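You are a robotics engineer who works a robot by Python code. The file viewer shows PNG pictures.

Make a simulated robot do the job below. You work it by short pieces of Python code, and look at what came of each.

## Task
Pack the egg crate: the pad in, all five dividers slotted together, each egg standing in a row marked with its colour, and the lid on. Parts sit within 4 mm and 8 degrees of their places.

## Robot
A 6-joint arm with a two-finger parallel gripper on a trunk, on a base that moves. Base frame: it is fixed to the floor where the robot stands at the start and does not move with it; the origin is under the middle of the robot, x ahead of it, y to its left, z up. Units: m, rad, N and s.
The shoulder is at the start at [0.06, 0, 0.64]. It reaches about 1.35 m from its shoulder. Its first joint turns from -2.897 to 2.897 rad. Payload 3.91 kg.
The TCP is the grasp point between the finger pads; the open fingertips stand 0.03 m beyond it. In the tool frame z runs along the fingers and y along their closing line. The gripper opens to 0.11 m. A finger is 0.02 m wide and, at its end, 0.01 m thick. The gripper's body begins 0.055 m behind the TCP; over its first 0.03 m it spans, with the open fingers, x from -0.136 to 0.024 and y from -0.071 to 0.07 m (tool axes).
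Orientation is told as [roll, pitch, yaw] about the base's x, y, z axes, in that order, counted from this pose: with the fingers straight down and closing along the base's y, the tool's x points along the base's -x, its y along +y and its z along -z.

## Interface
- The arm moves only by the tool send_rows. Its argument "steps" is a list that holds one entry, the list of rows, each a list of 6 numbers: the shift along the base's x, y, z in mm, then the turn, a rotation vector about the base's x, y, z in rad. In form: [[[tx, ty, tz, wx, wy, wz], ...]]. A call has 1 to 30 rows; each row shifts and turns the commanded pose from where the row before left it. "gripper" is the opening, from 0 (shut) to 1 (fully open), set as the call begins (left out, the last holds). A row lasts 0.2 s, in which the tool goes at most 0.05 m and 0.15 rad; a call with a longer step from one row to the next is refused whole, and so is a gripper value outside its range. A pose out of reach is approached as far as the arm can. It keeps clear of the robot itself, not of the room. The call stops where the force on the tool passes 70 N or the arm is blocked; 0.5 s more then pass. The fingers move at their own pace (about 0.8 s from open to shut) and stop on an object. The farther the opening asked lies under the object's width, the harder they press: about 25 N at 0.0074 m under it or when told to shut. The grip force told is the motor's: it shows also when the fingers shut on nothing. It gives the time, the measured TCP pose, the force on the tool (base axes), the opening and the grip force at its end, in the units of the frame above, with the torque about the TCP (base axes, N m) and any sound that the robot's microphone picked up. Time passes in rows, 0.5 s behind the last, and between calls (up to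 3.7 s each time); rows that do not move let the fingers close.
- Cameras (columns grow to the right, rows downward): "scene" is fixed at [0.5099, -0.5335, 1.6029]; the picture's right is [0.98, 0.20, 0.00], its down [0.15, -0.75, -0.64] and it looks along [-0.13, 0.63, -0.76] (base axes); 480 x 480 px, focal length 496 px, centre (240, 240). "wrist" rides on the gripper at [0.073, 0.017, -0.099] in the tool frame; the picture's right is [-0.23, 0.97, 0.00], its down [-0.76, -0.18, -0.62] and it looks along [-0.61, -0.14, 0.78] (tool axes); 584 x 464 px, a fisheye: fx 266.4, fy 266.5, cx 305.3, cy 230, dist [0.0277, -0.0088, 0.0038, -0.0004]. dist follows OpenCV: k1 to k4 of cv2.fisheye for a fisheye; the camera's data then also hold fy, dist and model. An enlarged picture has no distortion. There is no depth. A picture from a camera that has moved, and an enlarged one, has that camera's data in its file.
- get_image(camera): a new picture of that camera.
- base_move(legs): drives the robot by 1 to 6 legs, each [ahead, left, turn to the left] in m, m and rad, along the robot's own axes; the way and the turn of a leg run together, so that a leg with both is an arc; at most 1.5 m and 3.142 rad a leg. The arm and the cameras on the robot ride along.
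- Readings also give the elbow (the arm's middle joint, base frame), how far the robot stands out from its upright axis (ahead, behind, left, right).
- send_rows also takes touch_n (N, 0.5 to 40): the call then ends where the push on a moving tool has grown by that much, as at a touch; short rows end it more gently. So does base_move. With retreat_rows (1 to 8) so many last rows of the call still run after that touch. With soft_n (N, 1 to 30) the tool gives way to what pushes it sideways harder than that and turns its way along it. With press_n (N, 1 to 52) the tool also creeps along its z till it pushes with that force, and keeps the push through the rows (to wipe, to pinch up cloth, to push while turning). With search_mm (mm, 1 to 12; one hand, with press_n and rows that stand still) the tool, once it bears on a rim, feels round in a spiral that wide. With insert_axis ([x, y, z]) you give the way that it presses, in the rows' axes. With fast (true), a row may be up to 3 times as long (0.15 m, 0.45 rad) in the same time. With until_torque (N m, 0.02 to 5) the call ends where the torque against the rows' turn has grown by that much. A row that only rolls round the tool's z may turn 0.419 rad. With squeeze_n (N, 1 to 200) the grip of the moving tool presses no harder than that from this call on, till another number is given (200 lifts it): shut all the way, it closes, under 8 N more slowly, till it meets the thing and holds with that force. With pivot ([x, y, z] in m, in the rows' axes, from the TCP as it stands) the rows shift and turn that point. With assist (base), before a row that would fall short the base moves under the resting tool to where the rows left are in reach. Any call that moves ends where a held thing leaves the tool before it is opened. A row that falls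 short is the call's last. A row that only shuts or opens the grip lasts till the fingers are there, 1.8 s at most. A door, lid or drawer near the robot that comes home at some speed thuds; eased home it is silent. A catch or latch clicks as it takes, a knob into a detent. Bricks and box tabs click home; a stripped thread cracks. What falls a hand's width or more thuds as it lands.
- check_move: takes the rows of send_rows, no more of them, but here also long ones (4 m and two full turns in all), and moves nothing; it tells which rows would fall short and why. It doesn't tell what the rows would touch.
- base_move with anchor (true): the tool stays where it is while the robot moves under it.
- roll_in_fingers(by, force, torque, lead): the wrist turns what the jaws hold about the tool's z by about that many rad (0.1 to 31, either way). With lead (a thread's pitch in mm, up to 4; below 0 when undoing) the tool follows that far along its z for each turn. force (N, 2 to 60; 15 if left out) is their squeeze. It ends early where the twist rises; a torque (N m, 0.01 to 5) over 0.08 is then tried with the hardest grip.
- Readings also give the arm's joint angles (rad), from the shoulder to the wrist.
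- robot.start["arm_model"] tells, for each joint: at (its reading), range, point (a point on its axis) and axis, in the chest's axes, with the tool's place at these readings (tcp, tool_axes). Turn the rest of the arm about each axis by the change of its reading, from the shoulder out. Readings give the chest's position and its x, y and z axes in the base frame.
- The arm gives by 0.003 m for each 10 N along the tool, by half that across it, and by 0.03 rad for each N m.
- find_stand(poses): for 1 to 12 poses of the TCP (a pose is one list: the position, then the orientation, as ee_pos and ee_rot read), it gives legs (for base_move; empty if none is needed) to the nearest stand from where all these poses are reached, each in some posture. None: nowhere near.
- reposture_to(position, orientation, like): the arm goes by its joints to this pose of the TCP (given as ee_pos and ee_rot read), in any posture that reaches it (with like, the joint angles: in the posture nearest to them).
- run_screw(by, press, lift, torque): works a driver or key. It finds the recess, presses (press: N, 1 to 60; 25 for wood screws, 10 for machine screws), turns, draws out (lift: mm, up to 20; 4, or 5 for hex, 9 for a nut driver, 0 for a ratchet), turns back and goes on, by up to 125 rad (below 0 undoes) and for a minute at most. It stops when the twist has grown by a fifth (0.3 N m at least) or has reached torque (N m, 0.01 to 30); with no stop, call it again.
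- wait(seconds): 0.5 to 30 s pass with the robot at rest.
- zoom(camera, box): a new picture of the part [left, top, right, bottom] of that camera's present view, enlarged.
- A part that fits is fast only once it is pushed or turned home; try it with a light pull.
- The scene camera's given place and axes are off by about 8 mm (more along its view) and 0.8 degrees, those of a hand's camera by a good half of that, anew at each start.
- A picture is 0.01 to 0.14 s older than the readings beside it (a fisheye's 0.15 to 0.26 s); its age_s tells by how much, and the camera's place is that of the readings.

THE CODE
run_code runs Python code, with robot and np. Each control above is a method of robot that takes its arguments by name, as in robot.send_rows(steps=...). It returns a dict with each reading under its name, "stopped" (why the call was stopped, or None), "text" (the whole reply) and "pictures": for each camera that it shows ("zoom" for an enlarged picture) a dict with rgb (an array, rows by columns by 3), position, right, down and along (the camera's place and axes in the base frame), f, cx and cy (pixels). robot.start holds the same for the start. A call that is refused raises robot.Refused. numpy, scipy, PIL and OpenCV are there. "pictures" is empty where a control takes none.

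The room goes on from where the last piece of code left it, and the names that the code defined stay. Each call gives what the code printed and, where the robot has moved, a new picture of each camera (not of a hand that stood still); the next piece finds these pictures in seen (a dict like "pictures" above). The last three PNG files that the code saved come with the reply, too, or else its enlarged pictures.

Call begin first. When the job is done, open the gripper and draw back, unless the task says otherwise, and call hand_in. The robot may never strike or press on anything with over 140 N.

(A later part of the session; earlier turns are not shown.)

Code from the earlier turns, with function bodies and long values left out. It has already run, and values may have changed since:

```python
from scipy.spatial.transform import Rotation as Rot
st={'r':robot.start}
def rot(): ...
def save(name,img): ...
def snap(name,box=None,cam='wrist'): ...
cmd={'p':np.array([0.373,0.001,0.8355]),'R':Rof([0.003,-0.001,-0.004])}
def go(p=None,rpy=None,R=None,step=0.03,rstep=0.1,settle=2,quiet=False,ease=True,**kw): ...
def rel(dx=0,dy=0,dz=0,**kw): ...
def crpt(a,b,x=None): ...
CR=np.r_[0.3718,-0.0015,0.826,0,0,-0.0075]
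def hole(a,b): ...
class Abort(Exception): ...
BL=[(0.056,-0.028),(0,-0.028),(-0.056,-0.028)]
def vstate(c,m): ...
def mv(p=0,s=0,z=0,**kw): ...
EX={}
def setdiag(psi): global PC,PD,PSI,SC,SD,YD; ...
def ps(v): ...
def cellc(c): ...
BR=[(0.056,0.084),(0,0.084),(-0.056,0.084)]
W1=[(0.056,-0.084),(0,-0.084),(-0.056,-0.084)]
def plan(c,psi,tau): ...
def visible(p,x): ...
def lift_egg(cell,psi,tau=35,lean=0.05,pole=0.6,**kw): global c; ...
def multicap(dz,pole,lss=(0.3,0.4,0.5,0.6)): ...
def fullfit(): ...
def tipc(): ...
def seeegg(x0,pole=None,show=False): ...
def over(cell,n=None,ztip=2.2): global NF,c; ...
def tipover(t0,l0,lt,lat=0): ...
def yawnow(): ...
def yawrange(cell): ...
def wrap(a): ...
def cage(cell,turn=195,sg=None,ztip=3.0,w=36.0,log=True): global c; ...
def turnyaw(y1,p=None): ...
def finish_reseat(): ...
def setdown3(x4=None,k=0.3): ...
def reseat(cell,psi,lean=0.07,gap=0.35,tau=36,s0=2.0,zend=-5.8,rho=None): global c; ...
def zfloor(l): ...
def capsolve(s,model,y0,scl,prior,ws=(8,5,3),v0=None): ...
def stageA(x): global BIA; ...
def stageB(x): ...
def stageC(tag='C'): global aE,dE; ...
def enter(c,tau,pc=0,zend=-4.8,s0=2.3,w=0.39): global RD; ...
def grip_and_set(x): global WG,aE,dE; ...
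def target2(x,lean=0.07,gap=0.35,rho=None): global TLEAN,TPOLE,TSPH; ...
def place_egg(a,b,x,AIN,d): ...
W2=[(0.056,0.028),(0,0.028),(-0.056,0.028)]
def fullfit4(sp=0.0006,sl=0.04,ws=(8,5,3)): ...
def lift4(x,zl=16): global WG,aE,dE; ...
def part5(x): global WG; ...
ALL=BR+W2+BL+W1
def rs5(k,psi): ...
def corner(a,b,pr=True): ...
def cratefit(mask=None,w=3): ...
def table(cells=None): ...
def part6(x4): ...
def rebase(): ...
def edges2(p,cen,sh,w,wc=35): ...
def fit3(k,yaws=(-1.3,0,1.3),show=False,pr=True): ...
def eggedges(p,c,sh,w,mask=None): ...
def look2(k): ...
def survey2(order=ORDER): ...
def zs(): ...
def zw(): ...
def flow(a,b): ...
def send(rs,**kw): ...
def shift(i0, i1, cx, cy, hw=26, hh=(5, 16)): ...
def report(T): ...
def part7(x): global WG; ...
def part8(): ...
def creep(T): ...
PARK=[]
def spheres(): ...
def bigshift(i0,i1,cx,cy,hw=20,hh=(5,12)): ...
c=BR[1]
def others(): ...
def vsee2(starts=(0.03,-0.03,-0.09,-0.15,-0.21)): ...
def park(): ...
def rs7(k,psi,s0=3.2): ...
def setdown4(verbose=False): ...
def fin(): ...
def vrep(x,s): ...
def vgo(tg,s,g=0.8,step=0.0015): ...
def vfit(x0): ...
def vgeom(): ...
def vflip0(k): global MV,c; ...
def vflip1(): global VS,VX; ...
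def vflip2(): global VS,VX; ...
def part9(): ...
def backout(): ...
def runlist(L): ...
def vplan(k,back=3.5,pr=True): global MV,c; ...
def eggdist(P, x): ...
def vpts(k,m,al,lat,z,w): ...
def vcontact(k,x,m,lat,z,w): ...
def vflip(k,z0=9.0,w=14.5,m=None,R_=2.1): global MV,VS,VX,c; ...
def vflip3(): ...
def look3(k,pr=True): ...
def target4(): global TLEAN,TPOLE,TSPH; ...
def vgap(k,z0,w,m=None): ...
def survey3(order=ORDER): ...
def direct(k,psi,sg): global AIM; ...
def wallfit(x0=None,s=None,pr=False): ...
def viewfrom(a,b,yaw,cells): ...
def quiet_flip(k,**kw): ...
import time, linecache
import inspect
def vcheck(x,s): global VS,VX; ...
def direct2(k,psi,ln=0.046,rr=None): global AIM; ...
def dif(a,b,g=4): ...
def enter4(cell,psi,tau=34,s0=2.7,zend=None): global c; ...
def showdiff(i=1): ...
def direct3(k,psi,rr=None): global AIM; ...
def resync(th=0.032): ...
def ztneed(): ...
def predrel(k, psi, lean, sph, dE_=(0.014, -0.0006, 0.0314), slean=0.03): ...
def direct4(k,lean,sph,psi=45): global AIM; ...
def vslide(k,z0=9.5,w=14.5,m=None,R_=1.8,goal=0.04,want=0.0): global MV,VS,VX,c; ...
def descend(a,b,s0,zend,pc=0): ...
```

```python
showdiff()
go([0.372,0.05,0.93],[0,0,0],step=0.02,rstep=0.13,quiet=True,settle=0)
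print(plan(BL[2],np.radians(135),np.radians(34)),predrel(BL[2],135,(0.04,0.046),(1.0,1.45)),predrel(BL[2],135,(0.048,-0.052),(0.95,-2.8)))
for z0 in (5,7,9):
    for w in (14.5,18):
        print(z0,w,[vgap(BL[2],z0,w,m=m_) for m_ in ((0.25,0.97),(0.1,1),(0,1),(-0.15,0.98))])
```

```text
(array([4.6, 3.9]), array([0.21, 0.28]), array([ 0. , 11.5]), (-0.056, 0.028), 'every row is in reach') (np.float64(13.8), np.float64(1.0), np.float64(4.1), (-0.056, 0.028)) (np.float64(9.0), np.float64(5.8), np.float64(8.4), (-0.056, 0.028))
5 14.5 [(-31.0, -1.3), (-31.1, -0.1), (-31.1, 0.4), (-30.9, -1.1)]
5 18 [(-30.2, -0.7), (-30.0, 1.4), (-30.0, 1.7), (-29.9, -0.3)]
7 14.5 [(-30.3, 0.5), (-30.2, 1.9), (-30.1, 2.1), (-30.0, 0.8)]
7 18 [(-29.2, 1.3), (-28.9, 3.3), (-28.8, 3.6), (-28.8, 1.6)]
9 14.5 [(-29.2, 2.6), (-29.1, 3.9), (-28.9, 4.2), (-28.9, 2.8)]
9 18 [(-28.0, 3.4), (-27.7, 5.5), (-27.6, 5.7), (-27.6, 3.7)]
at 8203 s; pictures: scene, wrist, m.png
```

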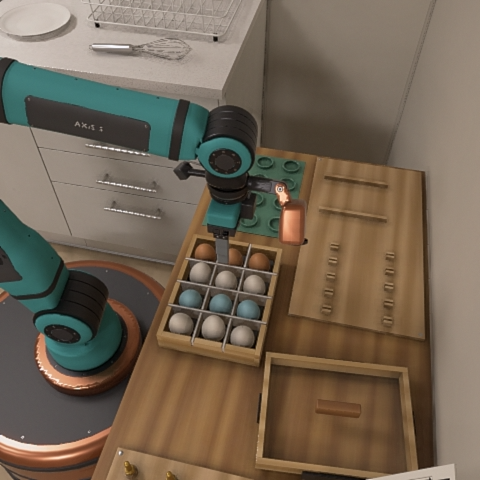

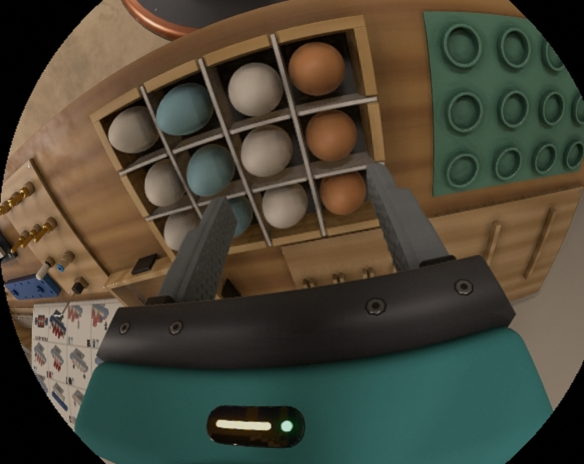

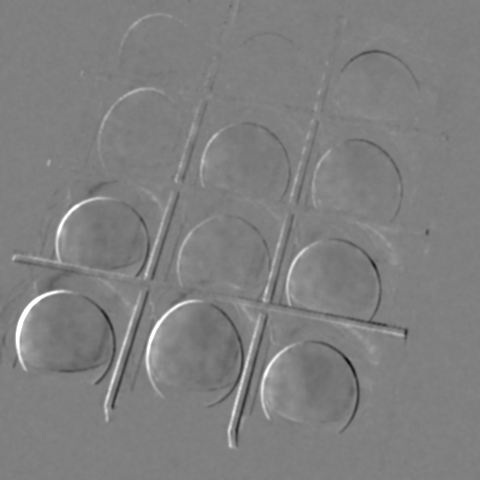

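```python
src=inspect.getsource(vslide)
src=src.replace("s=vgo([ct-2.3,pn,z0+0.3],s);","s=vgo([ct-3,pn,z0+3],s,0.85,0.003);s=vgo([ct-2.3,pn,z0+0.3],s);zz=z0;NT[0]=0;")
src=src.replace("zz=z0+max(0,lm+dl-l0)*15.5 if touching else z0","zz=min(z0+5,z0+max(0,lm+dl-l0)*(9 if room>0.02 else 12)) if touching else z0")
src=src.replace("        if lm>goal: break\n","        if lm>goal: break\n        if NT[0]>=2: VX=x;save('m',vfit.im);raise Abort('touches')\n")
NT=[0]
def vgo(tg,s,g=0.8,step=0.0015):
    e=(np.array(tg)-s)*g;n=np.array([-MV[1],MV[0]]);e[2]*=(0.7 if step<0.001 else 1);w=Rot.from_euler('z',CR[5]).apply(np.r_[e[0]*MV+e[1]*n,e[2]])
    r=rel(*w,step=step,touch_n=2.0,ease=False,quiet=True,settle=3)
    if r['stopped']: print('   touch',r['contact_force']);NT[0]+=1
    return vstate(c,MV)
linecache.cache['vslide_src']=(len(src),None,src.splitlines(True),'vslide_src')
exec(compile(src,'vslide_src','exec'),globals())
look3(BL[2]);look2(W1[2])
print(vgap(BL[2],5.5,16.5,m=(0,1)))
try: vslide(BL[2],z0=5.5,w=16.5,m=(0,1),R_=1.6,want=0.022); showdiff()
except Abort as e_: print('ABORT',e_)
```

```text
(-0.056, -0.028) off [-1.5 -4.1] 4.4 lean [ 0.053 -0.344] deg 20.0 (was 20.0 ) dil -0.2 dz [-0.1  0.5 -1.1] inl 197 210
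   sphere [-2.  -0.8] pole [-2.9  5.3]
(-0.056, -0.084) off [-3.2 -2.8] 4.2 lean [-0.171 -0.109] deg 11.6 (was 13.1 ) dil -0.8 dz [ 2.6 -4.5] inl 135 143
(-30.0, 1.6)
== (-0.056, -0.028) m [0. 1.] pole 5.3 0.6 contact -30.0 gap 1.6
   V [-31.6   0.9   7.1] sphere [-0.8  1.8] lean [-0.343 -0.061] pole [5.4 2.9] (72, 72) [ 0.   0.1 -0.1]
   V [-29.9   0.8   4.2] sphere [-0.6  1.8] lean [-0.34 -0.06] pole [5.5 2.9] (72, 72) [0.3 0.2 0.1]
   V [-29.9   0.2   5.5] sphere [-0.7  1.8] lean [-0.339 -0.062] pole [5.4 2.9] (72, 72) [ 0.2  0.2 -0.1]
   V [-27.1   0.6   6.1] sphere [0.3 1.5] lean [-0.289 -0.077] pole [5.5 2.9] (72, 72) [ 0.1 -0.3  0.2]
   V [-25.6   0.1   6.1] sphere [1.7 1.4] lean [-0.283 -0.092] pole [6.8 3. ] (72, 72) [ 0.5 -0.5  0.1]
   V [-24.5  -0.6   5.8] sphere [2.3 1.2] lean [-0.26  -0.108] pole [6.9 3.1] (66, 66) [ 0.4 -1.   0.7]
   V [-23.1  -0.5   6.7] sphere [2.5 1.2] lean [-0.222 -0.105] pole [6.5 3.1] (62, 63) [ 0.3 -0.8  0.9]
   V [-22.6  -0.7   7.2] sphere [2.5 0.9] lean [-0.2   -0.101] pole [6.1 2.7] (62, 63) [ 0.2 -0.1  0.1]
   V [-20.1   0.6   8.3] sphere [3.  1.7] lean [-0.126 -0.07 ] pole [5.2 2.9] (60, 61) [ 0.8 -0.8  1.2]
   V [-19.4   1.    8.8] sphere [3.1 1.8] lean [-0.099 -0.058] pole [4.9 2.9] (58, 60) [ 0.4 -0.7  0.8]
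   V [-18.8   2.    9.3] sphere [2.7 1.5] lean [-0.085 -0.   ] pole [4.2 1.5] (60, 62) [ 0.1 -0.3  0.2]
   V [-18.2   2.5   8.7] sphere [3.2 1.7] lean [-0.035  0.031] pole [3.8 1.2] (58, 60) [ 0.3 -0.4  0.6]
   V [-17.4   1.6   9.2] sphere [3.2 1.5] lean [-0.018 -0.005] pole [3.5 1.5] (57, 59) [ 0.3 -0.3 -0.1]
   V [-17.4   1.6   9.3] sphere [3.1 1.5] lean [-0.02  -0.005] pole [3.5 1.6] (56, 59) [ 0.1 -0.5 -0. ]
   V [-17.8   2.9   9.6] sphere [2.8 1.9] lean [-0.026  0.015] pole [3.2 1.6] (58, 59) [ 0.3 -0.4  0.7]
   V [-17.1   3.5   9. ] sphere [3.4 2.3] lean [0.019 0.059] pole [3.  1.3] (55, 57) [ 0.3 -0.3  0.4]
   V [-16.3   3.1   9.3] sphere [3.7 2.1] lean [0.048 0.052] pole [2.8 1.2] (54, 56) [ 0.1 -0.4  0.1]
(-0.056, -0.028) off [ 0.3 -3.9] 4.0 lean [ 0.093 -0.252] deg 15.4 (was 15.5 ) dil 0.0 dz [ 0.2 -0.9] inl 133 140
   sphere [-0.7 -1.6] pole [-2.3  2.9]
   creep px [0.1, 0.1, 0.1, -0.0, -0.0, 0.1, -0.1, -0.0, 0.1, 0.1, 2.0, -0.6] median 0.1 crate [0.  0.1]
at 8277 s; pictures: scene, wrist, m.png
```

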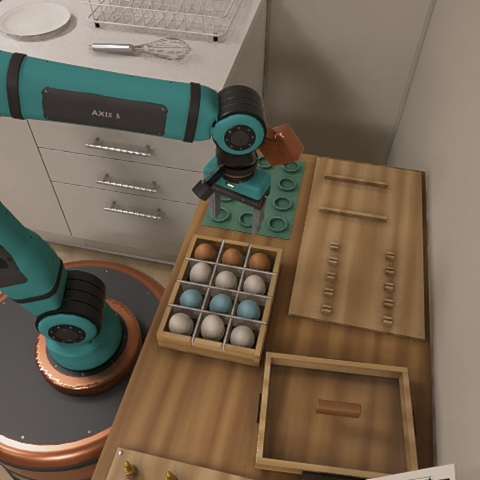

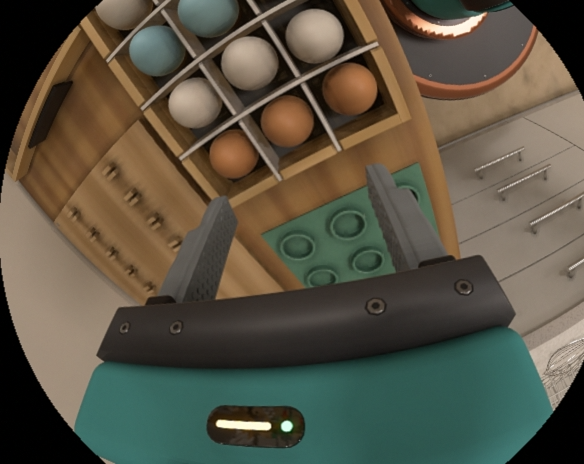

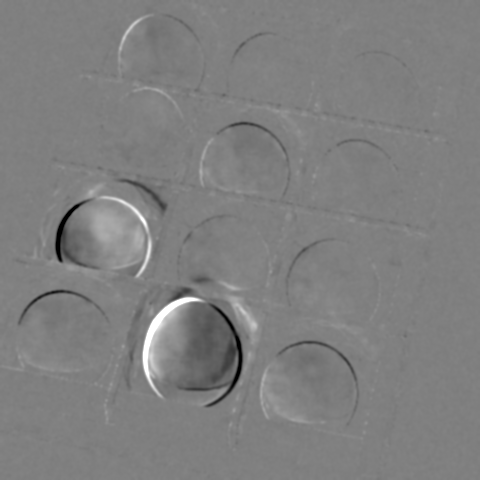

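```python
go([0.372,0.05,0.93],[0,0,0],step=0.02,rstep=0.13,quiet=True,settle=0)
survey3()
go([0.372,0.05,0.93],[0,0,0],step=0.02,rstep=0.13,quiet=True,settle=1)
for k in ALL:
    x=EX[k];o=[]
    for p_ in (45,-45,135,-135):
        setdiag(np.radians(p_));sec=ps(x[:2]+0.005*x[6:]-cellc(k))*1000
        if sec[1]>0: o.append((p_,np.round(sec,1).tolist()))
    print(k,o,'flip',vgap(k,9,14.5))
```

```text
8.3 -> (0.056, 0.084) off [-3.1 -3. ] 4.3 lean [-0.126 -0.168] deg 12.0 (was 12.1 ) dil 0.0 dz [ 0.1  0.4 -0.2] inl 197 210
 7.5 -> (0, 0.084) off [-1.8 -3.8] 4.2 lean [-0.055 -0.151] deg 9.2 (was 9.2 ) dil 0.5 dz [-0.8  0.7 -0.2] inl 199 215
 5.9 -> (-0.056, 0.084) off [-2.7 -3.8] 4.7 lean [-0.104 -0.125] deg 9.3 (was 9.3 ) dil -0.1 dz [0.3 0.9 0. ] inl 202 211
 5.8 -> (0.056, 0.028) off [-2.  -2.9] 3.5 lean [-0.079 -0.127] deg 8.6 (was 8.6 ) dil 0.1 dz [ 0.2 -0.   0.6] inl 202 215
 8.0 -> (0, 0.028) off [-1.5 -4.4] 4.6 lean [-0.041 -0.221] deg 12.9 (was 13.0 ) dil 0.1 dz [-0.1  0.4  0.3] inl 203 213
 6.2 -> (-0.056, 0.028) off [2.3 3.2] 3.9 lean [0.12  0.134] deg 10.3 (was 10.4 ) dil 0.3 dz [ 0.3  0.2 -0.5] inl 203 208
 8.1 -> (0.056, -0.028) off [-1.9 -4.5] 4.9 lean [-0.097 -0.188] deg 12.1 (was 12.2 ) dil -0.1 dz [0.6 0.2 0.7] inl 199 208
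 7.7 -> (0, -0.028) off [ 2.3 -3.2] 3.9 lean [ 0.102 -0.138] deg 9.9 (was 10.1 ) dil 0.3 dz [-0.  -0.3  0.1] inl 206 216
15.4 -> (-0.056, -0.028) off [ 0.4 -3.8] 3.9 lean [ 0.091 -0.248] deg 15.1 (was 15.3 ) dil 0.2 dz [ 0.1 -0.1 -1.3] inl 208 212
 7.5 -> (0.056, -0.084) off [-1.1 -4.2] 4.4 lean [-0.012 -0.204] deg 11.7 (was 11.8 ) dil -0.0 dz [-0.1  0.6  0.6] inl 203 211
 4.5 -> (0, -0.084) off [-1.4  3.8] 4.1 lean [-0.062  0.137] deg 8.6 (was 8.5 ) dil 0.4 dz [-0.3  0.1 -0.7] inl 201 208
11.6 -> (-0.056, -0.084) off [-3.2 -3. ] 4.4 lean [-0.156 -0.153] deg 12.5 (was 13.2 ) dil -0.7 dz [ 1.6  1.5 -3.6] inl 208 215
spheres [[-1.3, -2.0], [-0.7, -2.7], [-1.2, -2.8], [-0.9, -2.3], [-0.8, -2.6], [1.3, 1.5], [-0.9, -3.3], [1.2, -2.3], [-0.5, -1.6], [-1.2, -2.9], [-1.0, 1.9], [-1.7, -1.8]]
poles [[1.0, 1.0], [0.3, -0.0], [0.7, -0.6], [0.5, -0.0], [-0.0, 1.3], [-0.9, -0.9], [0.9, 0.1], [-0.6, 0.2], [-2.2, 2.9], [-1.0, 0.8], [0.2, -0.6], [1.1, 1.0]]
(0.056, 0.084) [(45, [-0.1, 6.2]), (135, [6.2, 0.1])] flip (-27.7, 4.6)
(0, 0.084) [(45, [-2.2, 5.1]), (135, [5.1, 2.2])] flip (-27.5, 3.9)
(-0.056, 0.084) [(45, [-1.7, 5.4]), (135, [5.4, 1.7])] flip (-27.6, 3.4)
(0.056, 0.028) [(45, [-0.4, 4.6]), (135, [4.6, 0.4])] flip (-26.9, 4.7)
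(0, 0.028) [(45, [-2.7, 5.1]), (135, [5.1, 2.7])] flip (-28.6, 2.9)
(-0.056, 0.028) [(-45, [5.2, 0.3]), (-135, [-0.3, 5.2])] flip (-27.0, 4.5)
(0.056, -0.028) [(45, [-1.7, 6.0]), (135, [6.0, 1.7])] flip (-29.0, 2.5)
(0, -0.028) [(45, [-4.7, 0.8]), (135, [0.8, 4.7])] flip (-27.4, -0.2)
(-0.056, -0.028) [(45, [-4.6, 2.6]), (135, [2.6, 4.6])] flip (-27.9, 1.9)
(0.056, -0.084) [(45, [-2.0, 4.5]), (135, [4.5, 2.0])] flip (-28.4, 27.5)
(0, -0.084) [(-45, [2.4, 4.9]), (-135, [-4.9, 2.4])] flip (-26.5, -4.7)
(-0.056, -0.084) [(45, [0.1, 4.6]), (-45, [-4.6, 0.1])] flip (-27.5, 41.8)
at 8359 s; pictures: scene, wrist, m.png
```

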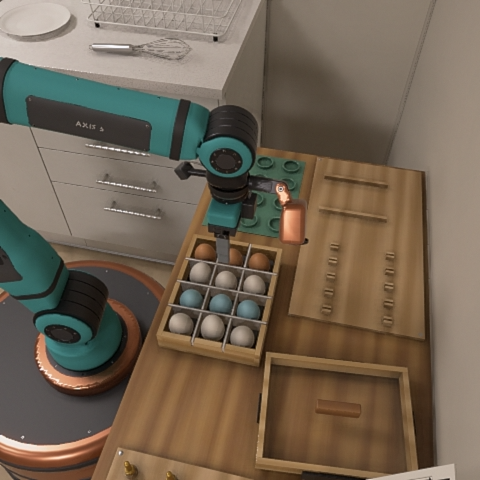

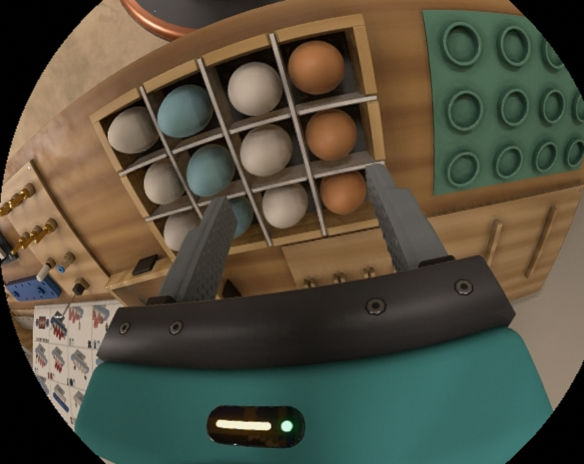

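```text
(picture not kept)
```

```python
print(predrel(BL[2],135,(-0.005,-0.055),(-0.4,-2.7)))
direct4(BL[2],(-0.005,-0.055),(-0.4,-2.7),psi=135)
```

```text
(np.float64(6.4), np.float64(6.0), np.float64(8.5), (-0.056, 0.028))
== (-0.056, -0.028) 135
section [2.6 4.6] lean [0.11 0.24]
   corner p,s,z [ 6.8  1.9 31.7] crate [ 0.3695 -0.0031  0.8261  0.0005]
   A bias p,z [ 0.21 -0.24] (14, 29)
   in [[0.7, 3.3, 1.3], [0.3, 4.0, -1.5], [-0.0, 3.8, -2.3], [-0.2, 3.3, -3.1], [0.4, 1.9, -4.2], [-0.0, 3.1, -5.4]] 0.0401
   B sphere [0.16 1.37] was [1.48 0.75] lean [0.04  0.266] was [0.111 0.239] (18, 29)
   w 0.0385 0.0334 4.1 [0.08, -0.25, 0.66]
ABORT slid
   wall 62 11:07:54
at 8379 s; pictures: scene, wrist, 11030_zoom.png, 11046_zoom.png
```

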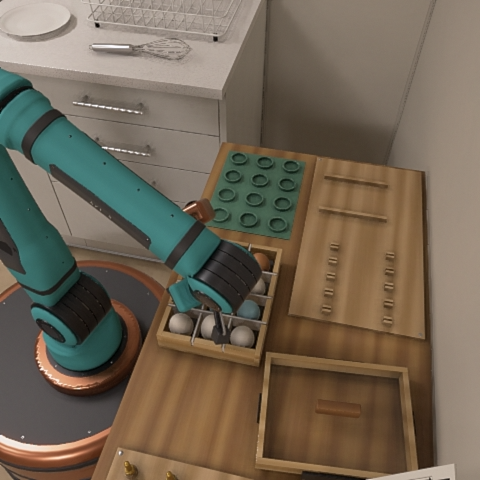

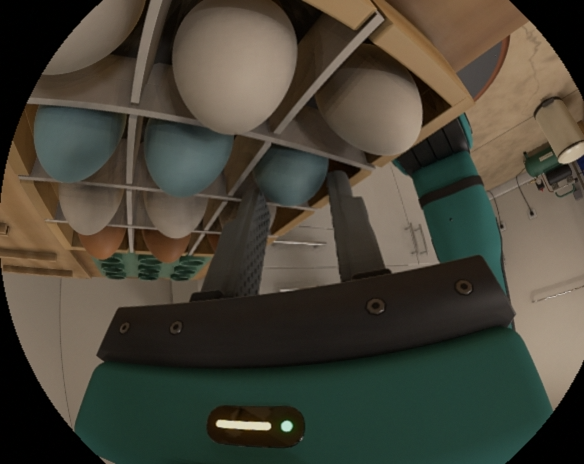

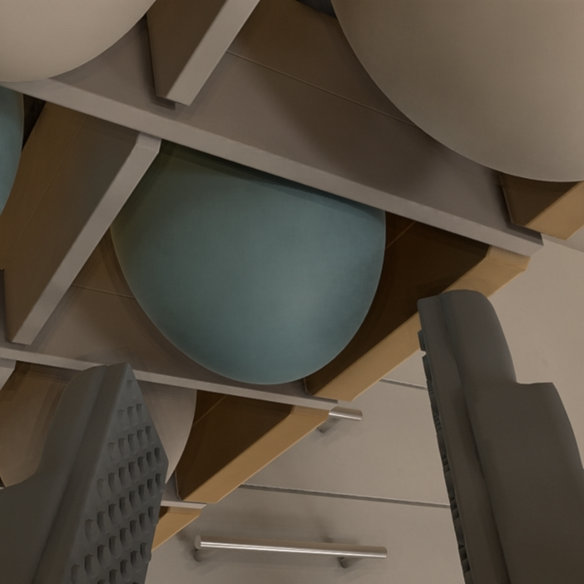

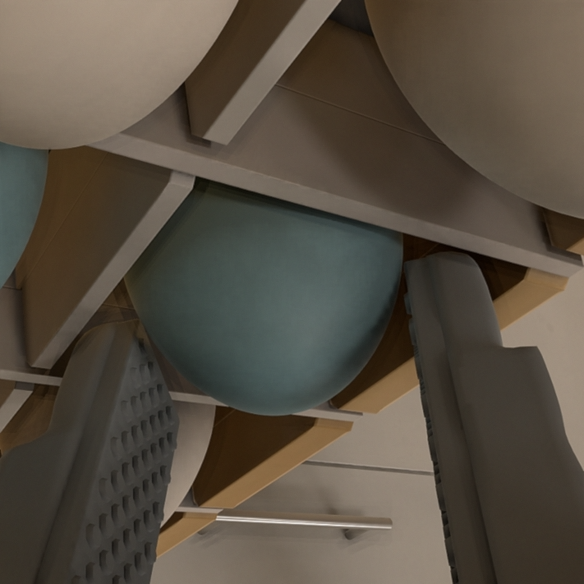

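```python
print(st['r']['grip_width'],st['r']['finger_force'])
backout(); showdiff()
```

```text
0.0334 4.4
(-0.056, -0.028) off [ 2.7 -3.9] 4.7 lean [ 0.273 -0.245] deg 21.0 (was 20.9 ) dil 0.0 dz [ 0.  -0.9] inl 136 141
   creep px [0.1, 0.0, 0.0, 0.0, 0.0, 0.1, -0.0, 0.0, -0.9, 0.0, 0.0, -0.2] median 0.0 crate [0. 0.]
at 8394 s; pictures: scene, wrist, m.png
```

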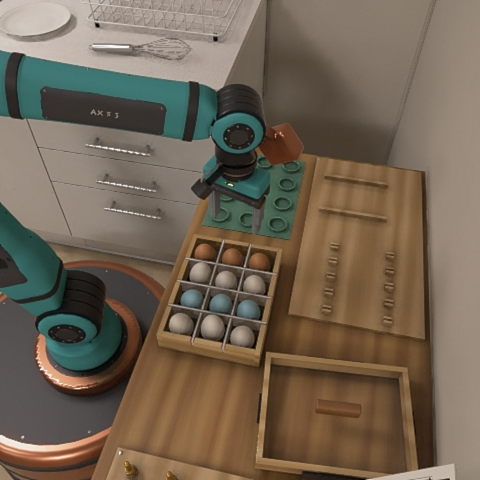

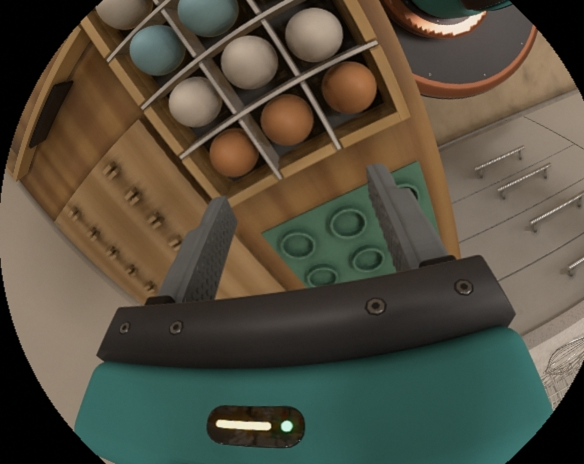

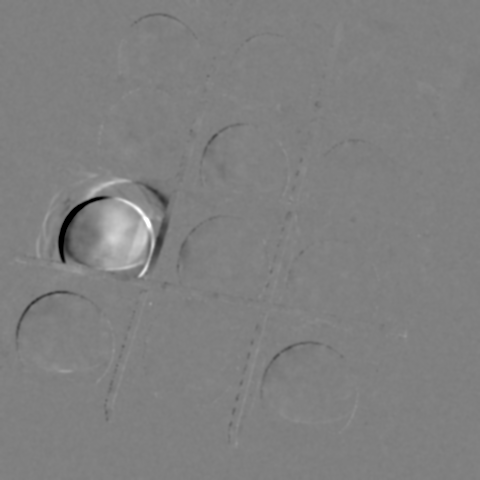

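```python
src=inspect.getsource(part7)
src=src.replace("    if ff<3: send([Z]*1);WG=w=st['r']['grip_width']\n","""    for i_ in range(3):
        if ff>5.3: break
        send([Z]*1);WG=w=st['r']['grip_width'];ff=st['r']['finger_force']
""")
linecache.cache['part7_src']=(len(src),None,src.splitlines(True),'part7_src')
exec(compile(src,'part7_src','exec'),globals())
def enter4(cell,psi,tau=34,s0=2.7,zend=None):
    global c
    c=cell;setdiag(psi);target4();x=EX[c];sec=ps(x[:2]+0.005*x[6:]-cellc(c))*1000
    print('section',np.round(sec,1),'lean',np.round(ps(x[6:]),2))
    turnyaw(psi);far=abs(psi)>2;big=np.hypot(*x[6:])>0.22
    q=enter(c,np.radians(tau),pc=sec[0]*0.8,s0=s0+(0.2 if big else -0.2 if far else 0),zend=-6.4 if big else -5.6 if far else -6.0,w=0.386)
    if q[2]>(-4.5 if far else -4.7 if sec[1]>3.0 else -5.0): raise Abort('shallow')
print(predrel(BL[2],135,(-0.005,-0.055),(-0.4,-2.7)))
direct4(BL[2],(-0.005,-0.055),(-0.4,-2.7),psi=135)
```

```text
(np.float64(9.4), np.float64(5.3), np.float64(9.0), (-0.056, 0.028))
== (-0.056, -0.028) 135
section [0.3 6.9] lean [-0.02  0.37]
   corner p,s,z [ 3.4  3.6 33. ] crate [ 0.3718 -0.0026  0.8266 -0.0013]
   A bias p,z [ 0.13 -0.03] (14, 30)
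   in [[0.3, 2.9, 1.4], [0.3, 3.6, -1.3], [-0.4, 3.8, -5.3], [-0.2, 3.3, -6.5, 'S', [0.2, 0.2, 0.6]]] 0.0399
   B sphere [0.95 1.22] was [1.23 1.05] lean [-0.042  0.383] was [-0.019  0.366] (16, 30)
   w 0.038 0.0375 6.2 [-0.27, -0.27, -0.72]
ABORT touch in turn
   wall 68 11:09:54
at 8424 s; pictures: scene, wrist, 11074_zoom.png, 11088_zoom.png
```

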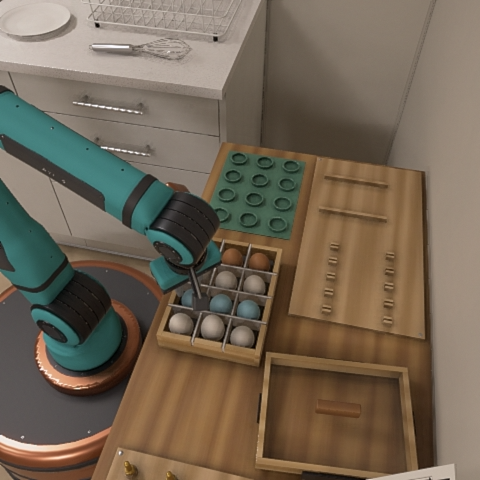

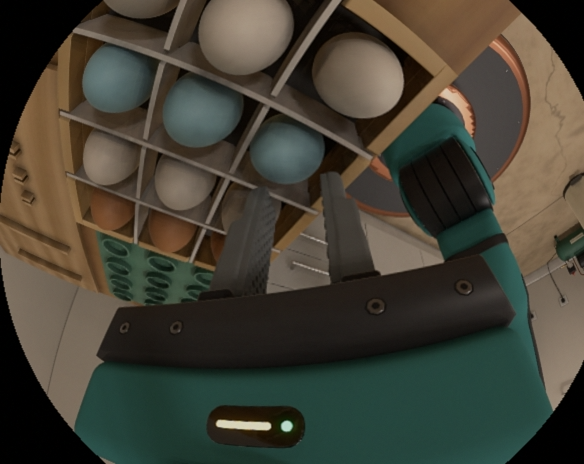

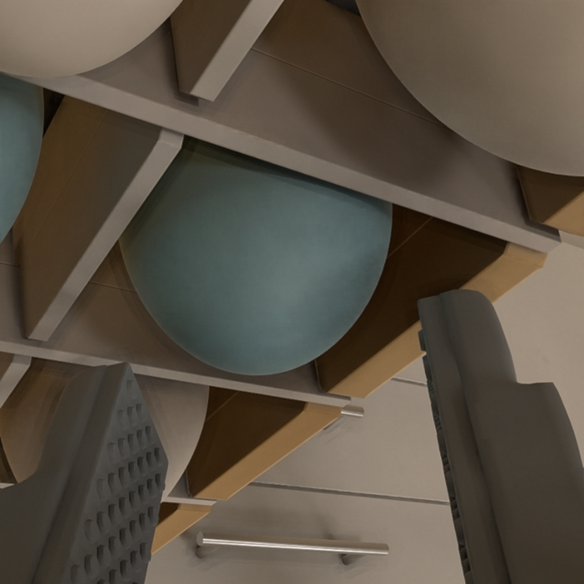

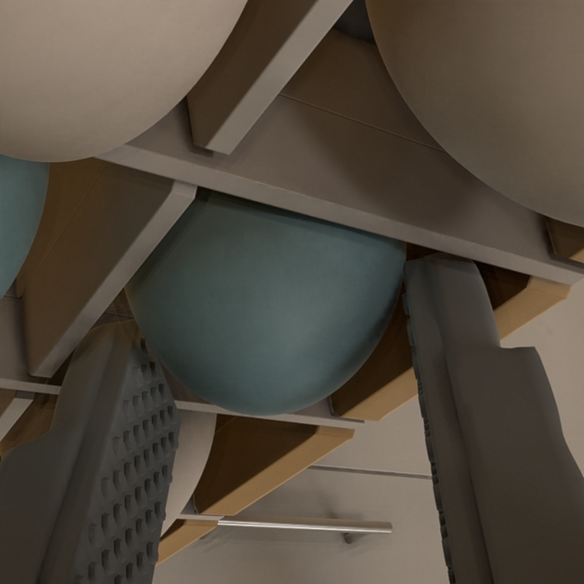

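```python
print(st['r']['text'])
snap('z',[200,90,400,250])
```

```text
t: 8424.1
ee_pos: [0.309, -0.0301, 0.8692]
ee_rot: [-0.071, -0.241, 2.352]
contact_force: [0.4, -0.3, -0.1]
mean force: [0.41, 0.37, -0.76]
wrist_torque: [0.0, 0.02, -0.01]
grip_width: 0.0249
finger_force: 0.0
joint angles: [0.225, -0.424, 0.0, 2.32, 0.19, 1.414, -2.616]
elbow: [-0.1884, 0.0445, 1.1959]
joints allow a turn about the tool's z of: [5.585, -0.349]
robot x, y, heading: [-0.0499, 0.0041, -0.002]
stands out: [0.443, 0.305, 0.305, 0.305]
chest position: [0.0098, 0.0004, 0.6399]
chest axes: [[1.0, -0.0018, -0.0009], [0.0018, 1.0, 0.0], [0.0009, 0.0, 1.0]]
stopped in row 11: the held thing left the tool; the commanded pose is now the measured one
at 8425 s; pictures: 11096_zoom.png
```

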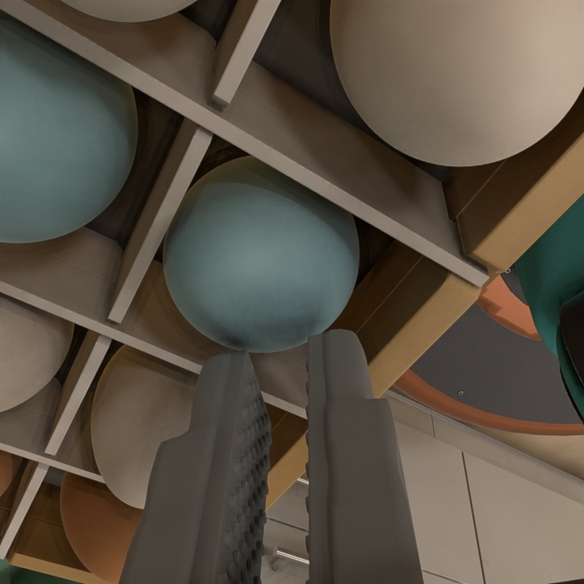

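```python
cmd['R']=rot();rebase()
rel(dz=6,step=0.003,quiet=True,settle=0,ease=False)
backout(); 
go([0.372,0.05,0.93],[0,0,0],step=0.02,rstep=0.13,quiet=True,settle=0)
im=np.dstack([dif(PARK[-2],PARK[-1])]*3);look3(BL[2]);save('n',im)
```

```text
(-0.056, -0.028) off [ 4.5 -0.7] 4.5 lean [ 0.428 -0.256] deg 28.6 (was 28.3 ) dil 0.1 dz [-0.4 -1.5] inl 144 144
   creep px [0.1, 0.0, 0.0, 0.0, 0.0, 0.0, -0.0, 0.0, 0.2, 0.1, 0.0, -0.1] median 0.0 crate [0. 0.]
(-0.056, -0.028) off [ 4.6 -0.8] 4.6 lean [ 0.431 -0.254] deg 28.6 (was 28.4 ) dil 0.1 dz [-0.3 -0.5 -1.6] inl 207 216
   sphere [0.1 1.5] pole [-7.7  6.1]
at 8458 s; pictures: scene, wrist, m.png, n.png
```

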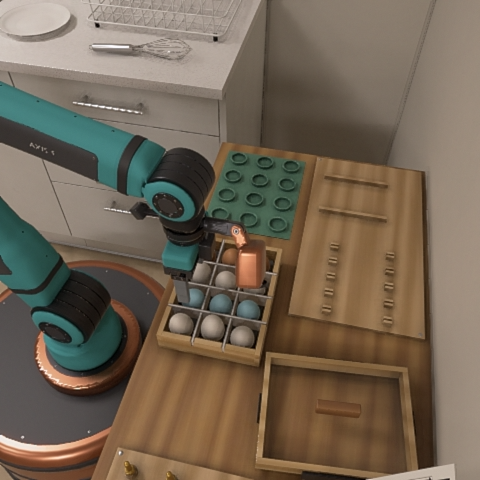

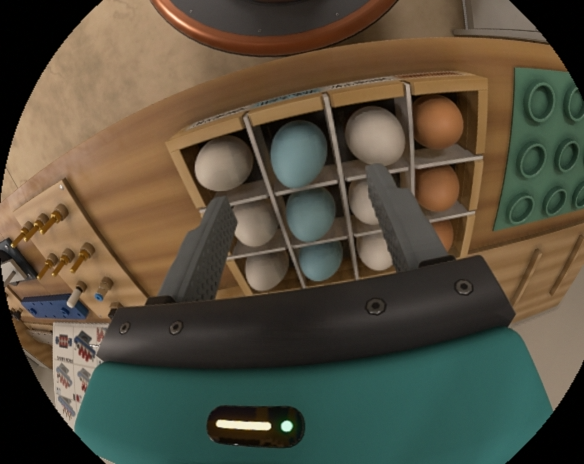

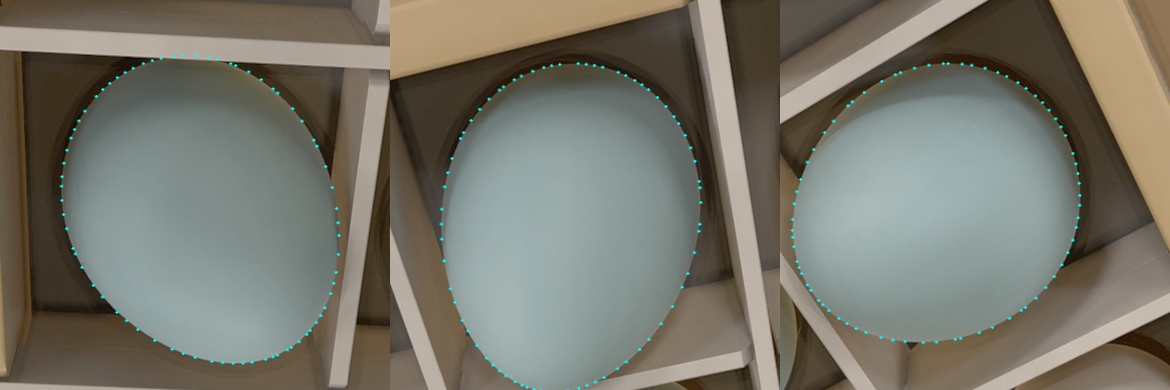

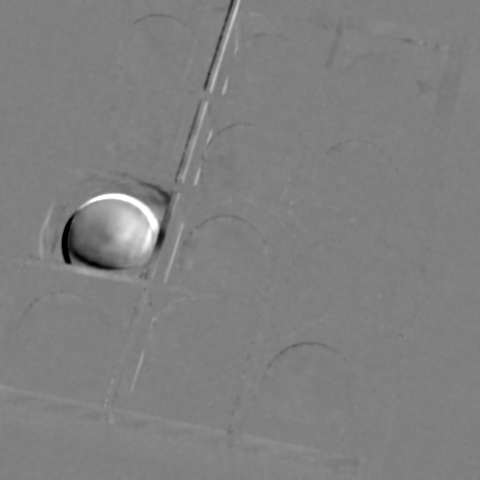

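```python
def enter4(cell,psi,tau=34,s0=2.7,zend=None):
    global c
    c=cell;setdiag(psi);target4();x=EX[c];sec=ps(x[:2]+0.005*x[6:]-cellc(c))*1000
    print('section',np.round(sec,1),'lean',np.round(ps(x[6:]),2))
    turnyaw(psi);far=abs(psi)>2;big=np.hypot(*x[6:])>0.2
    q=enter(c,np.radians(tau),pc=sec[0]*0.8,s0=s0+(0.5 if big else 0),zend=-6.3 if big else -5.6 if far else -6.0,w=0.386)
    if q[2]>(-4.5 if far else -4.7 if sec[1]>3.0 else -5.0): raise Abort('shallow')
RIMY={BR[0]:2.3,BR[1]:2.7,BR[2]:2.7,W2[0]:2.45,W2[1]:2.65,W2[2]:3.2,BL[0]:3.1,BL[1]:2.7,BL[2]:3.2,W1[0]:2.85,W1[1]:2.8,W1[2]:2.7}
def d45(k): return direct4(k,(-0.026,-0.054),(-0.75,-(RIMY[k]-0.33)))
for k in (W2[1],W1[2],BL[0],BR[0],W1[0]): print(k,plan(k,np.radians(45),np.radians(34)),predrel(k,45,(-0.026,-0.054),(-0.75,-2.4)))
look2(W2[1]); d45(W2[1])
```

```text
(0, 0.028) (array([-2.7,  5.1]), array([-0.13,  0.19]), array([0. , 4.6]), (0, 0.084), 'every row is in reach') (np.float64(6.3), np.float64(0.5), np.float64(1.7), (0, 0.084))
(-0.056, -0.084) (array([0.1, 4.6]), array([0.  , 0.22]), array([-1.2, 11.1]), (0, -0.084), 'every row is in reach') (np.float64(7.1), np.float64(3.6), np.float64(6.4), (0, -0.084))
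(0.056, -0.028) (array([-1.7,  6. ]), array([-0.06,  0.2 ]), array([0., 5.]), (0.056, 0.028), 'every row is in reach') (np.float64(5.5), np.float64(0.6), np.float64(2.2), (0.056, 0.028))
(0.056, 0.084) (array([-0.1,  6.2]), array([-0.03,  0.21]), array([-1.2, 16. ]), (0.056, 0.028), 'every row is in reach') (np.float64(5.0), np.float64(20.5), np.float64(22.8), (0.056, 0.028))
(0.056, -0.084) (array([-2. ,  4.5]), array([-0.14,  0.15]), array([-1.2,  3.8]), (0.056, -0.028), 'every row is in reach') (np.float64(6.1), np.float64(0.5), np.float64(1.0), (0.056, -0.028))
(0, 0.028) off [-1.1 -4.4] 4.6 lean [-0.035 -0.22 ] deg 12.7 (was 13.0 ) dil 1.0 dz [-0.8 -1.1] inl 134 143
== (0, 0.028) 45
section [-3.   4.8] lean [-0.13  0.18]
   corner p,s,z [-1.3  7.6 31.6] crate [ 0.3702 -0.003   0.8261 -0.0028]
   A bias p,z [-0.12  0.24] (24, 28)
   in [[-0.7, 4.0, 1.4], [-0.5, 4.1, -0.5], [-0.1, 4.7, -3.3], [0.4, 3.7, -4.3], [-0.5, 4.2, -5.5, 'S', [-0.1, -0.4, 0.2]]] 0.0405
   B sphere [-0.61  1.77] was [-1.57  2.22] lean [-0.085  0.17 ] was [-0.131  0.18 ] (17, 29)
   w 0.0384 0.0366 6.0 [-0.14, 0.42, -0.8]
   full: shift p,s,z [ 0.65  0.32 -1.53] lean change p,s [0.021 0.028] inl 62 72
   full: shift p,s,z [ 0.01 -0.02 -0.05] lean change p,s [-0.007 -0.008] inl 64 71
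   zt 3.5 gap 3.1 tries 12 off xy [-0.3   0.02] z 3.9 lean [-0.024 -0.048]
(0, 0.028) off [-0.9 -3.9] 4.0 lean [-0.005 -0.097] deg 5.6 (was 5.7 ) dil 0.4 dz [0.3 0.1] inl 129 141
   sphere [-0.6 -3.5] pole [-0.5 -1.7]
   creep px [0.1, 0.1, 0.0, 0.0, 0.0, 0.0, 0.0, 0.1, -0.1, 0.1, 0.1, -0.0] median 0.0 crate [0. 0.]
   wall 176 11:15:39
at 8521 s; pictures: scene, wrist, m.png
```

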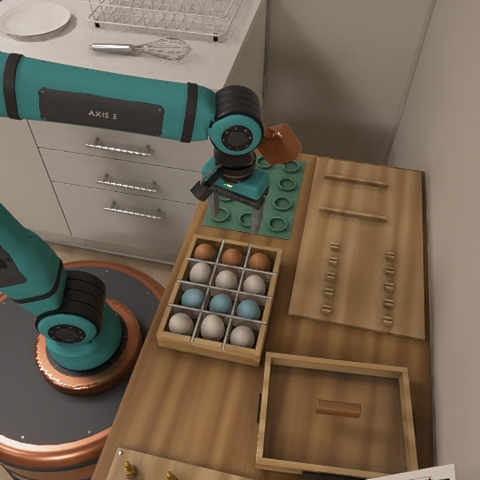

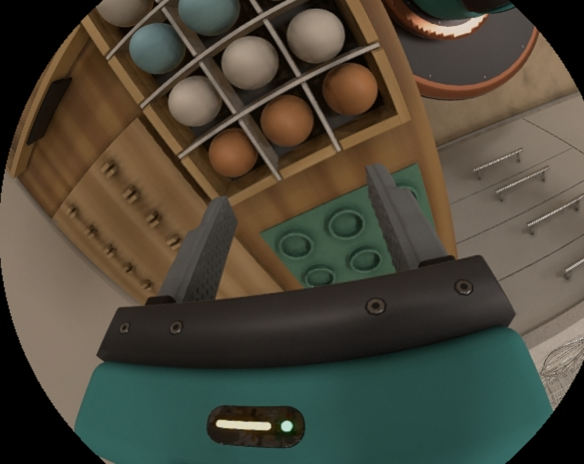

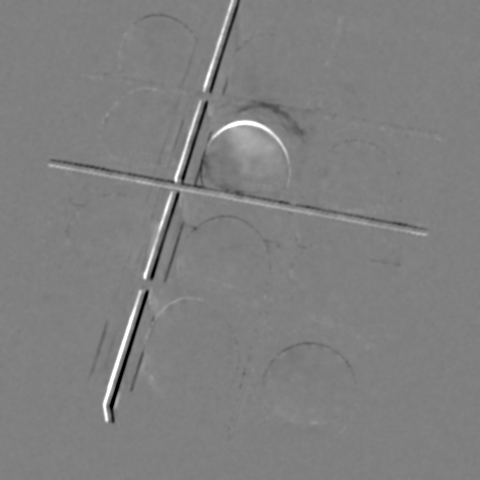

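```python
look2(BL[0]); d45(BL[0]) and (look2(W1[0]),) and d45(W1[0]); showdiff(2)
```

```text
(0.056, -0.028) off [-1.9 -4.7] 5.0 lean [-0.094 -0.186] deg 11.9 (was 12.1 ) dil -0.1 dz [0.5 0.3] inl 127 135
== (0.056, -0.028) 45
section [-1.8  6.1] lean [-0.07  0.2 ]
   corner p,s,z [-1.2  6.1 31. ] crate [ 0.3701 -0.0034  0.8267 -0.0021]
   A bias p,z [-0.53 -0.41] (30, 31)
   in [[-0.1, 3.9, 2.0], [-0.5, 4.2, -0.6], [-0.5, 4.3, -3.9], [0.3, 3.5, -6.0]] 0.0401
   B sphere [-0.29  3.3 ] was [-1.8   3.11] lean [0.022 0.2  ] was [-0.065  0.198] (26, 30)
   w 0.0368 0.0368 6.1 [-0.04, 0.1, -0.62]
   full: shift p,s,z [ 0.04 -0.39  0.03] lean change p,s [-0.012  0.029] inl 63 72
   full: shift p,s,z [-0.01  0.32 -0.01] lean change p,s [ 0.007 -0.024] inl 51 71
   zt 5.4 gap 3.4 tries 2 off xy [-0.04  0.21] z 6.3 lean [-0.016 -0.054]
(0.056, -0.028) off [-2.6 -3.3] 4.2 lean [-0.087 -0.103] deg 7.7 (was 7.7 ) dil 1.1 dz [-0.9 -1.1] inl 126 137
   sphere [-1.6 -3. ] pole [-0.  -1.1]
   creep px [0.1, 0.0, 0.0, 0.0, -0.0, 0.0, 1.0, 0.0, 0.0, 0.1, 0.1, -0.0] median 0.0 crate [0. 0.]
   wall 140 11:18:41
(0.056, -0.084) off [-1.  -4.6] 4.7 lean [-0.018 -0.227] deg 13.1 (was 13.2 ) dil 0.1 dz [-0.1  0.3] inl 133 143
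== (0.056, -0.084) 45
section [-2.4  4.9] lean [-0.15  0.17]
   corner p,s,z [-1.8  7.7 31.1] crate [ 0.3704 -0.0039  0.8274 -0.0049]
   A bias p,z [-0.03 -0.24] (31, 31)
   in [[-0.5, 3.3, 0.8], [-0.7, 3.8, -1.4], [0.3, 5.0, -3.9], [0.4, 4.5, -4.6], [-0.3, 3.8, -5.0], [-0.9, 3.4, -5.3], [-0.8, 3.5, -6.2]] 0.0391
   B sphere [-0.49  1.88] was [-1.4   2.86] lean [-0.104  0.189] was [-0.148  0.173] (19, 30)
   w 0.0382 0.0377 5.5 [-0.58, -0.05, -0.52]
   full: shift p,s,z [ 0.51  0.64 -0.37] lean change p,s [-0.008  0.017] inl 64 71
   full: shift p,s,z [0.03 0.16 0.21] lean change p,s [0.01  0.008] inl 56 65
   zt 4.9 gap 1.8 tries 11 off xy [ 0.12 -0.14] z 5.9 lean [-0.026 -0.054]
(0.056, -0.084) off [ 0.4 -3.4] 3.4 lean [ 0.039 -0.066] deg 4.4 (was 4.6 ) dil 0.4 dz [0.2 0.2] inl 141 141
   sphere [-0.2 -3.5] pole [-0.9 -2.3]
   creep px [-0.4, -0.3, -0.3, -0.4, -0.4, -0.3, -0.4, -0.4, -0.3, -0.2, -0.3, -0.4] median -0.35 crate [-1.  -0.3]
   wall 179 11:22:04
at 8634 s; pictures: scene, wrist, m.png
```

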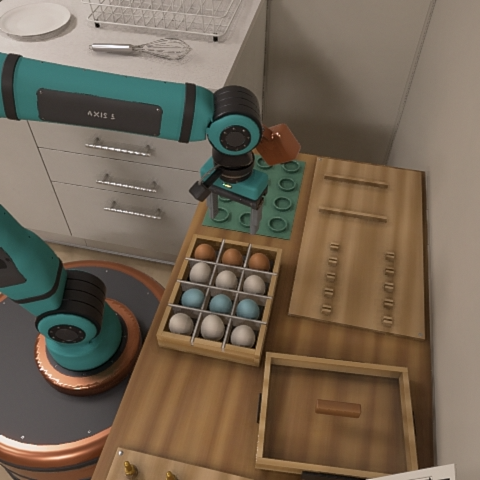

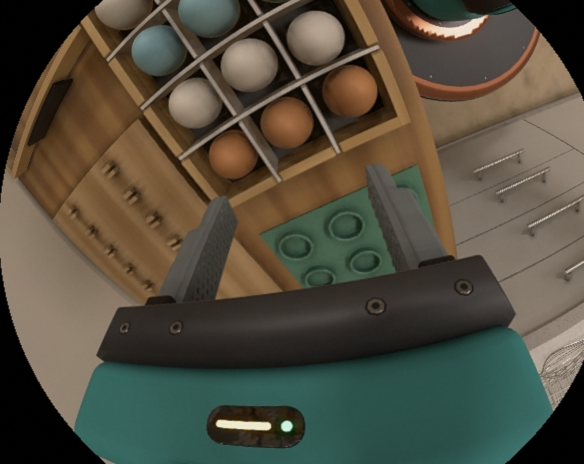

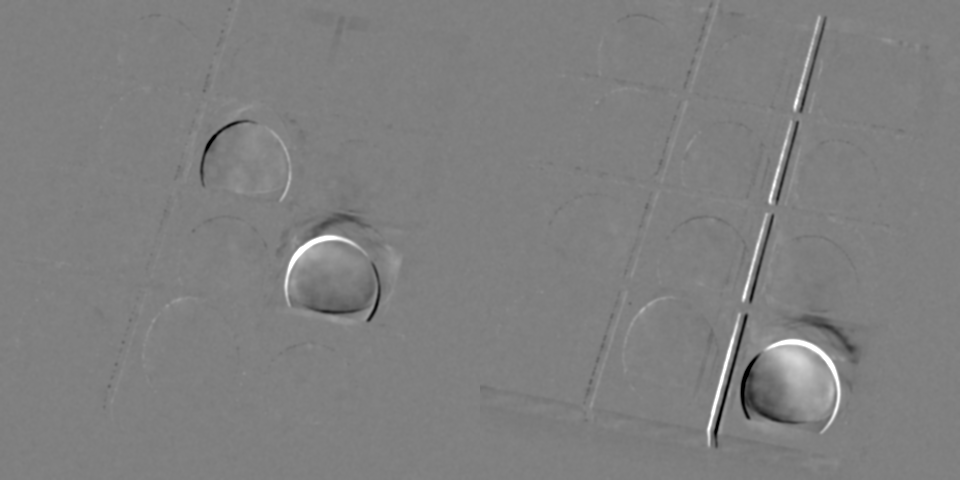

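```python
look2(W1[2]); d45(W1[2]) and (look2(BR[0]),) and d45(BR[0]); showdiff(2)
```

```text
(-0.056, -0.084) off [-2.7 -3. ] 4.1 lean [-0.169 -0.146] deg 12.8 (was 13.9 ) dil -0.7 dz [ 2.4 -7.4] inl 136 140
== (-0.056, -0.084) 45
section [-0.1  4.3] lean [0.02 0.22]
   corner p,s,z [ 2.5  7.9 32.9] crate [ 0.3703 -0.0038  0.8248 -0.005 ]
   A bias p,z [-0.62  0.57] (25, 31)
   in [[-0.0, 3.4, 0.9], [0.1, 3.1, -2.1], [0.5, 4.3, -5.0], [0.7, 4.4, -5.8]] 0.0391
   B sphere [0.14 2.14] was [-0.46  2.07] lean [0.047 0.259] was [0.016 0.223] (19, 27)
   w 0.038 0.038 4.1 [0.05, 0.04, -0.9]
   full: shift p,s,z [0.32 0.93 0.47] lean change p,s [-0.045  0.011] inl 63 67
   full: shift p,s,z [ 0.02 -0.02 -0.01] lean change p,s [0.001 0.001] inl 63 66
   zt 5.9 gap 5.6 tries 9 off xy [ 0.39 -0.03] z 6.6 lean [-0.034 -0.05 ]
(-0.056, -0.084) off [-2.4 -2.8] 3.7 lean [-0.13  -0.056] deg 8.1 (was 7.6 ) dil -1.5 dz [ 4.2 -5.6] inl 128 139
   sphere [-1.2 -2.5] pole [ 1.1 -1.5]
   creep px [0.2, 0.1, 0.1, 0.0, 0.0, 0.2, 0.1, 0.2, 0.2, 0.1, 0.1, 0.4] median 0.1 crate [0.  0.1]
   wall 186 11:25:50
(0.056, 0.084) off [-3.3 -3. ] 4.4 lean [-0.131 -0.15 ] deg 11.4 (was 11.8 ) dil 0.2 dz [ 0.6 -0.4] inl 128 135
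== (0.056, 0.084) 45
section [0.2 6.2] lean [-0.01  0.2 ]
   corner p,s,z [ 0.2  6.  32.2] crate [ 0.3712 -0.0042  0.8262 -0.0027]
   A bias p,z [-0.46  0.16] (25, 31)
   in [[-0.1, 2.8, 1.4], [-0.9, 2.4, -1.7], [-0.1, 3.6, -4.6], [-0.7, 2.9, -5.4]] 0.039
   B sphere [-0.85  2.44] was [-0.53  2.52] lean [-0.029  0.206] was [-0.013  0.199] (27, 30)
   w 0.0382 0.0382 5.7 [-0.02, -0.29, -0.38]
   full: shift p,s,z [0.08 0.07 0.17] lean change p,s [-0.012  0.023] inl 71 72
   full: shift p,s,z [0.01 0.07 0.12] lean change p,s [0.004 0.007] inl 62 71
   zt 5.0 gap 20.3 tries 19 off xy [ 0.37 -0.09] z 5.8 lean [-0.03  -0.053]
(0.056, 0.084) off [-1.6 -3. ] 3.4 lean [-0.034 -0.078] deg 4.9 (was 5.0 ) dil 0.3 dz [ 0.9 -0.3] inl 131 142
   sphere [-0.7 -2.9] pole [-0.1 -1.5]
   creep px [0.1, 0.0, 0.0, 0.0, 0.0, 0.0, -0.0, 0.0, 0.0, 0.1, 0.0, 0.1] median 0.0 crate [0. 0.]
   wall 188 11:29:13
at 8760 s; pictures: scene, wrist, m.png
```

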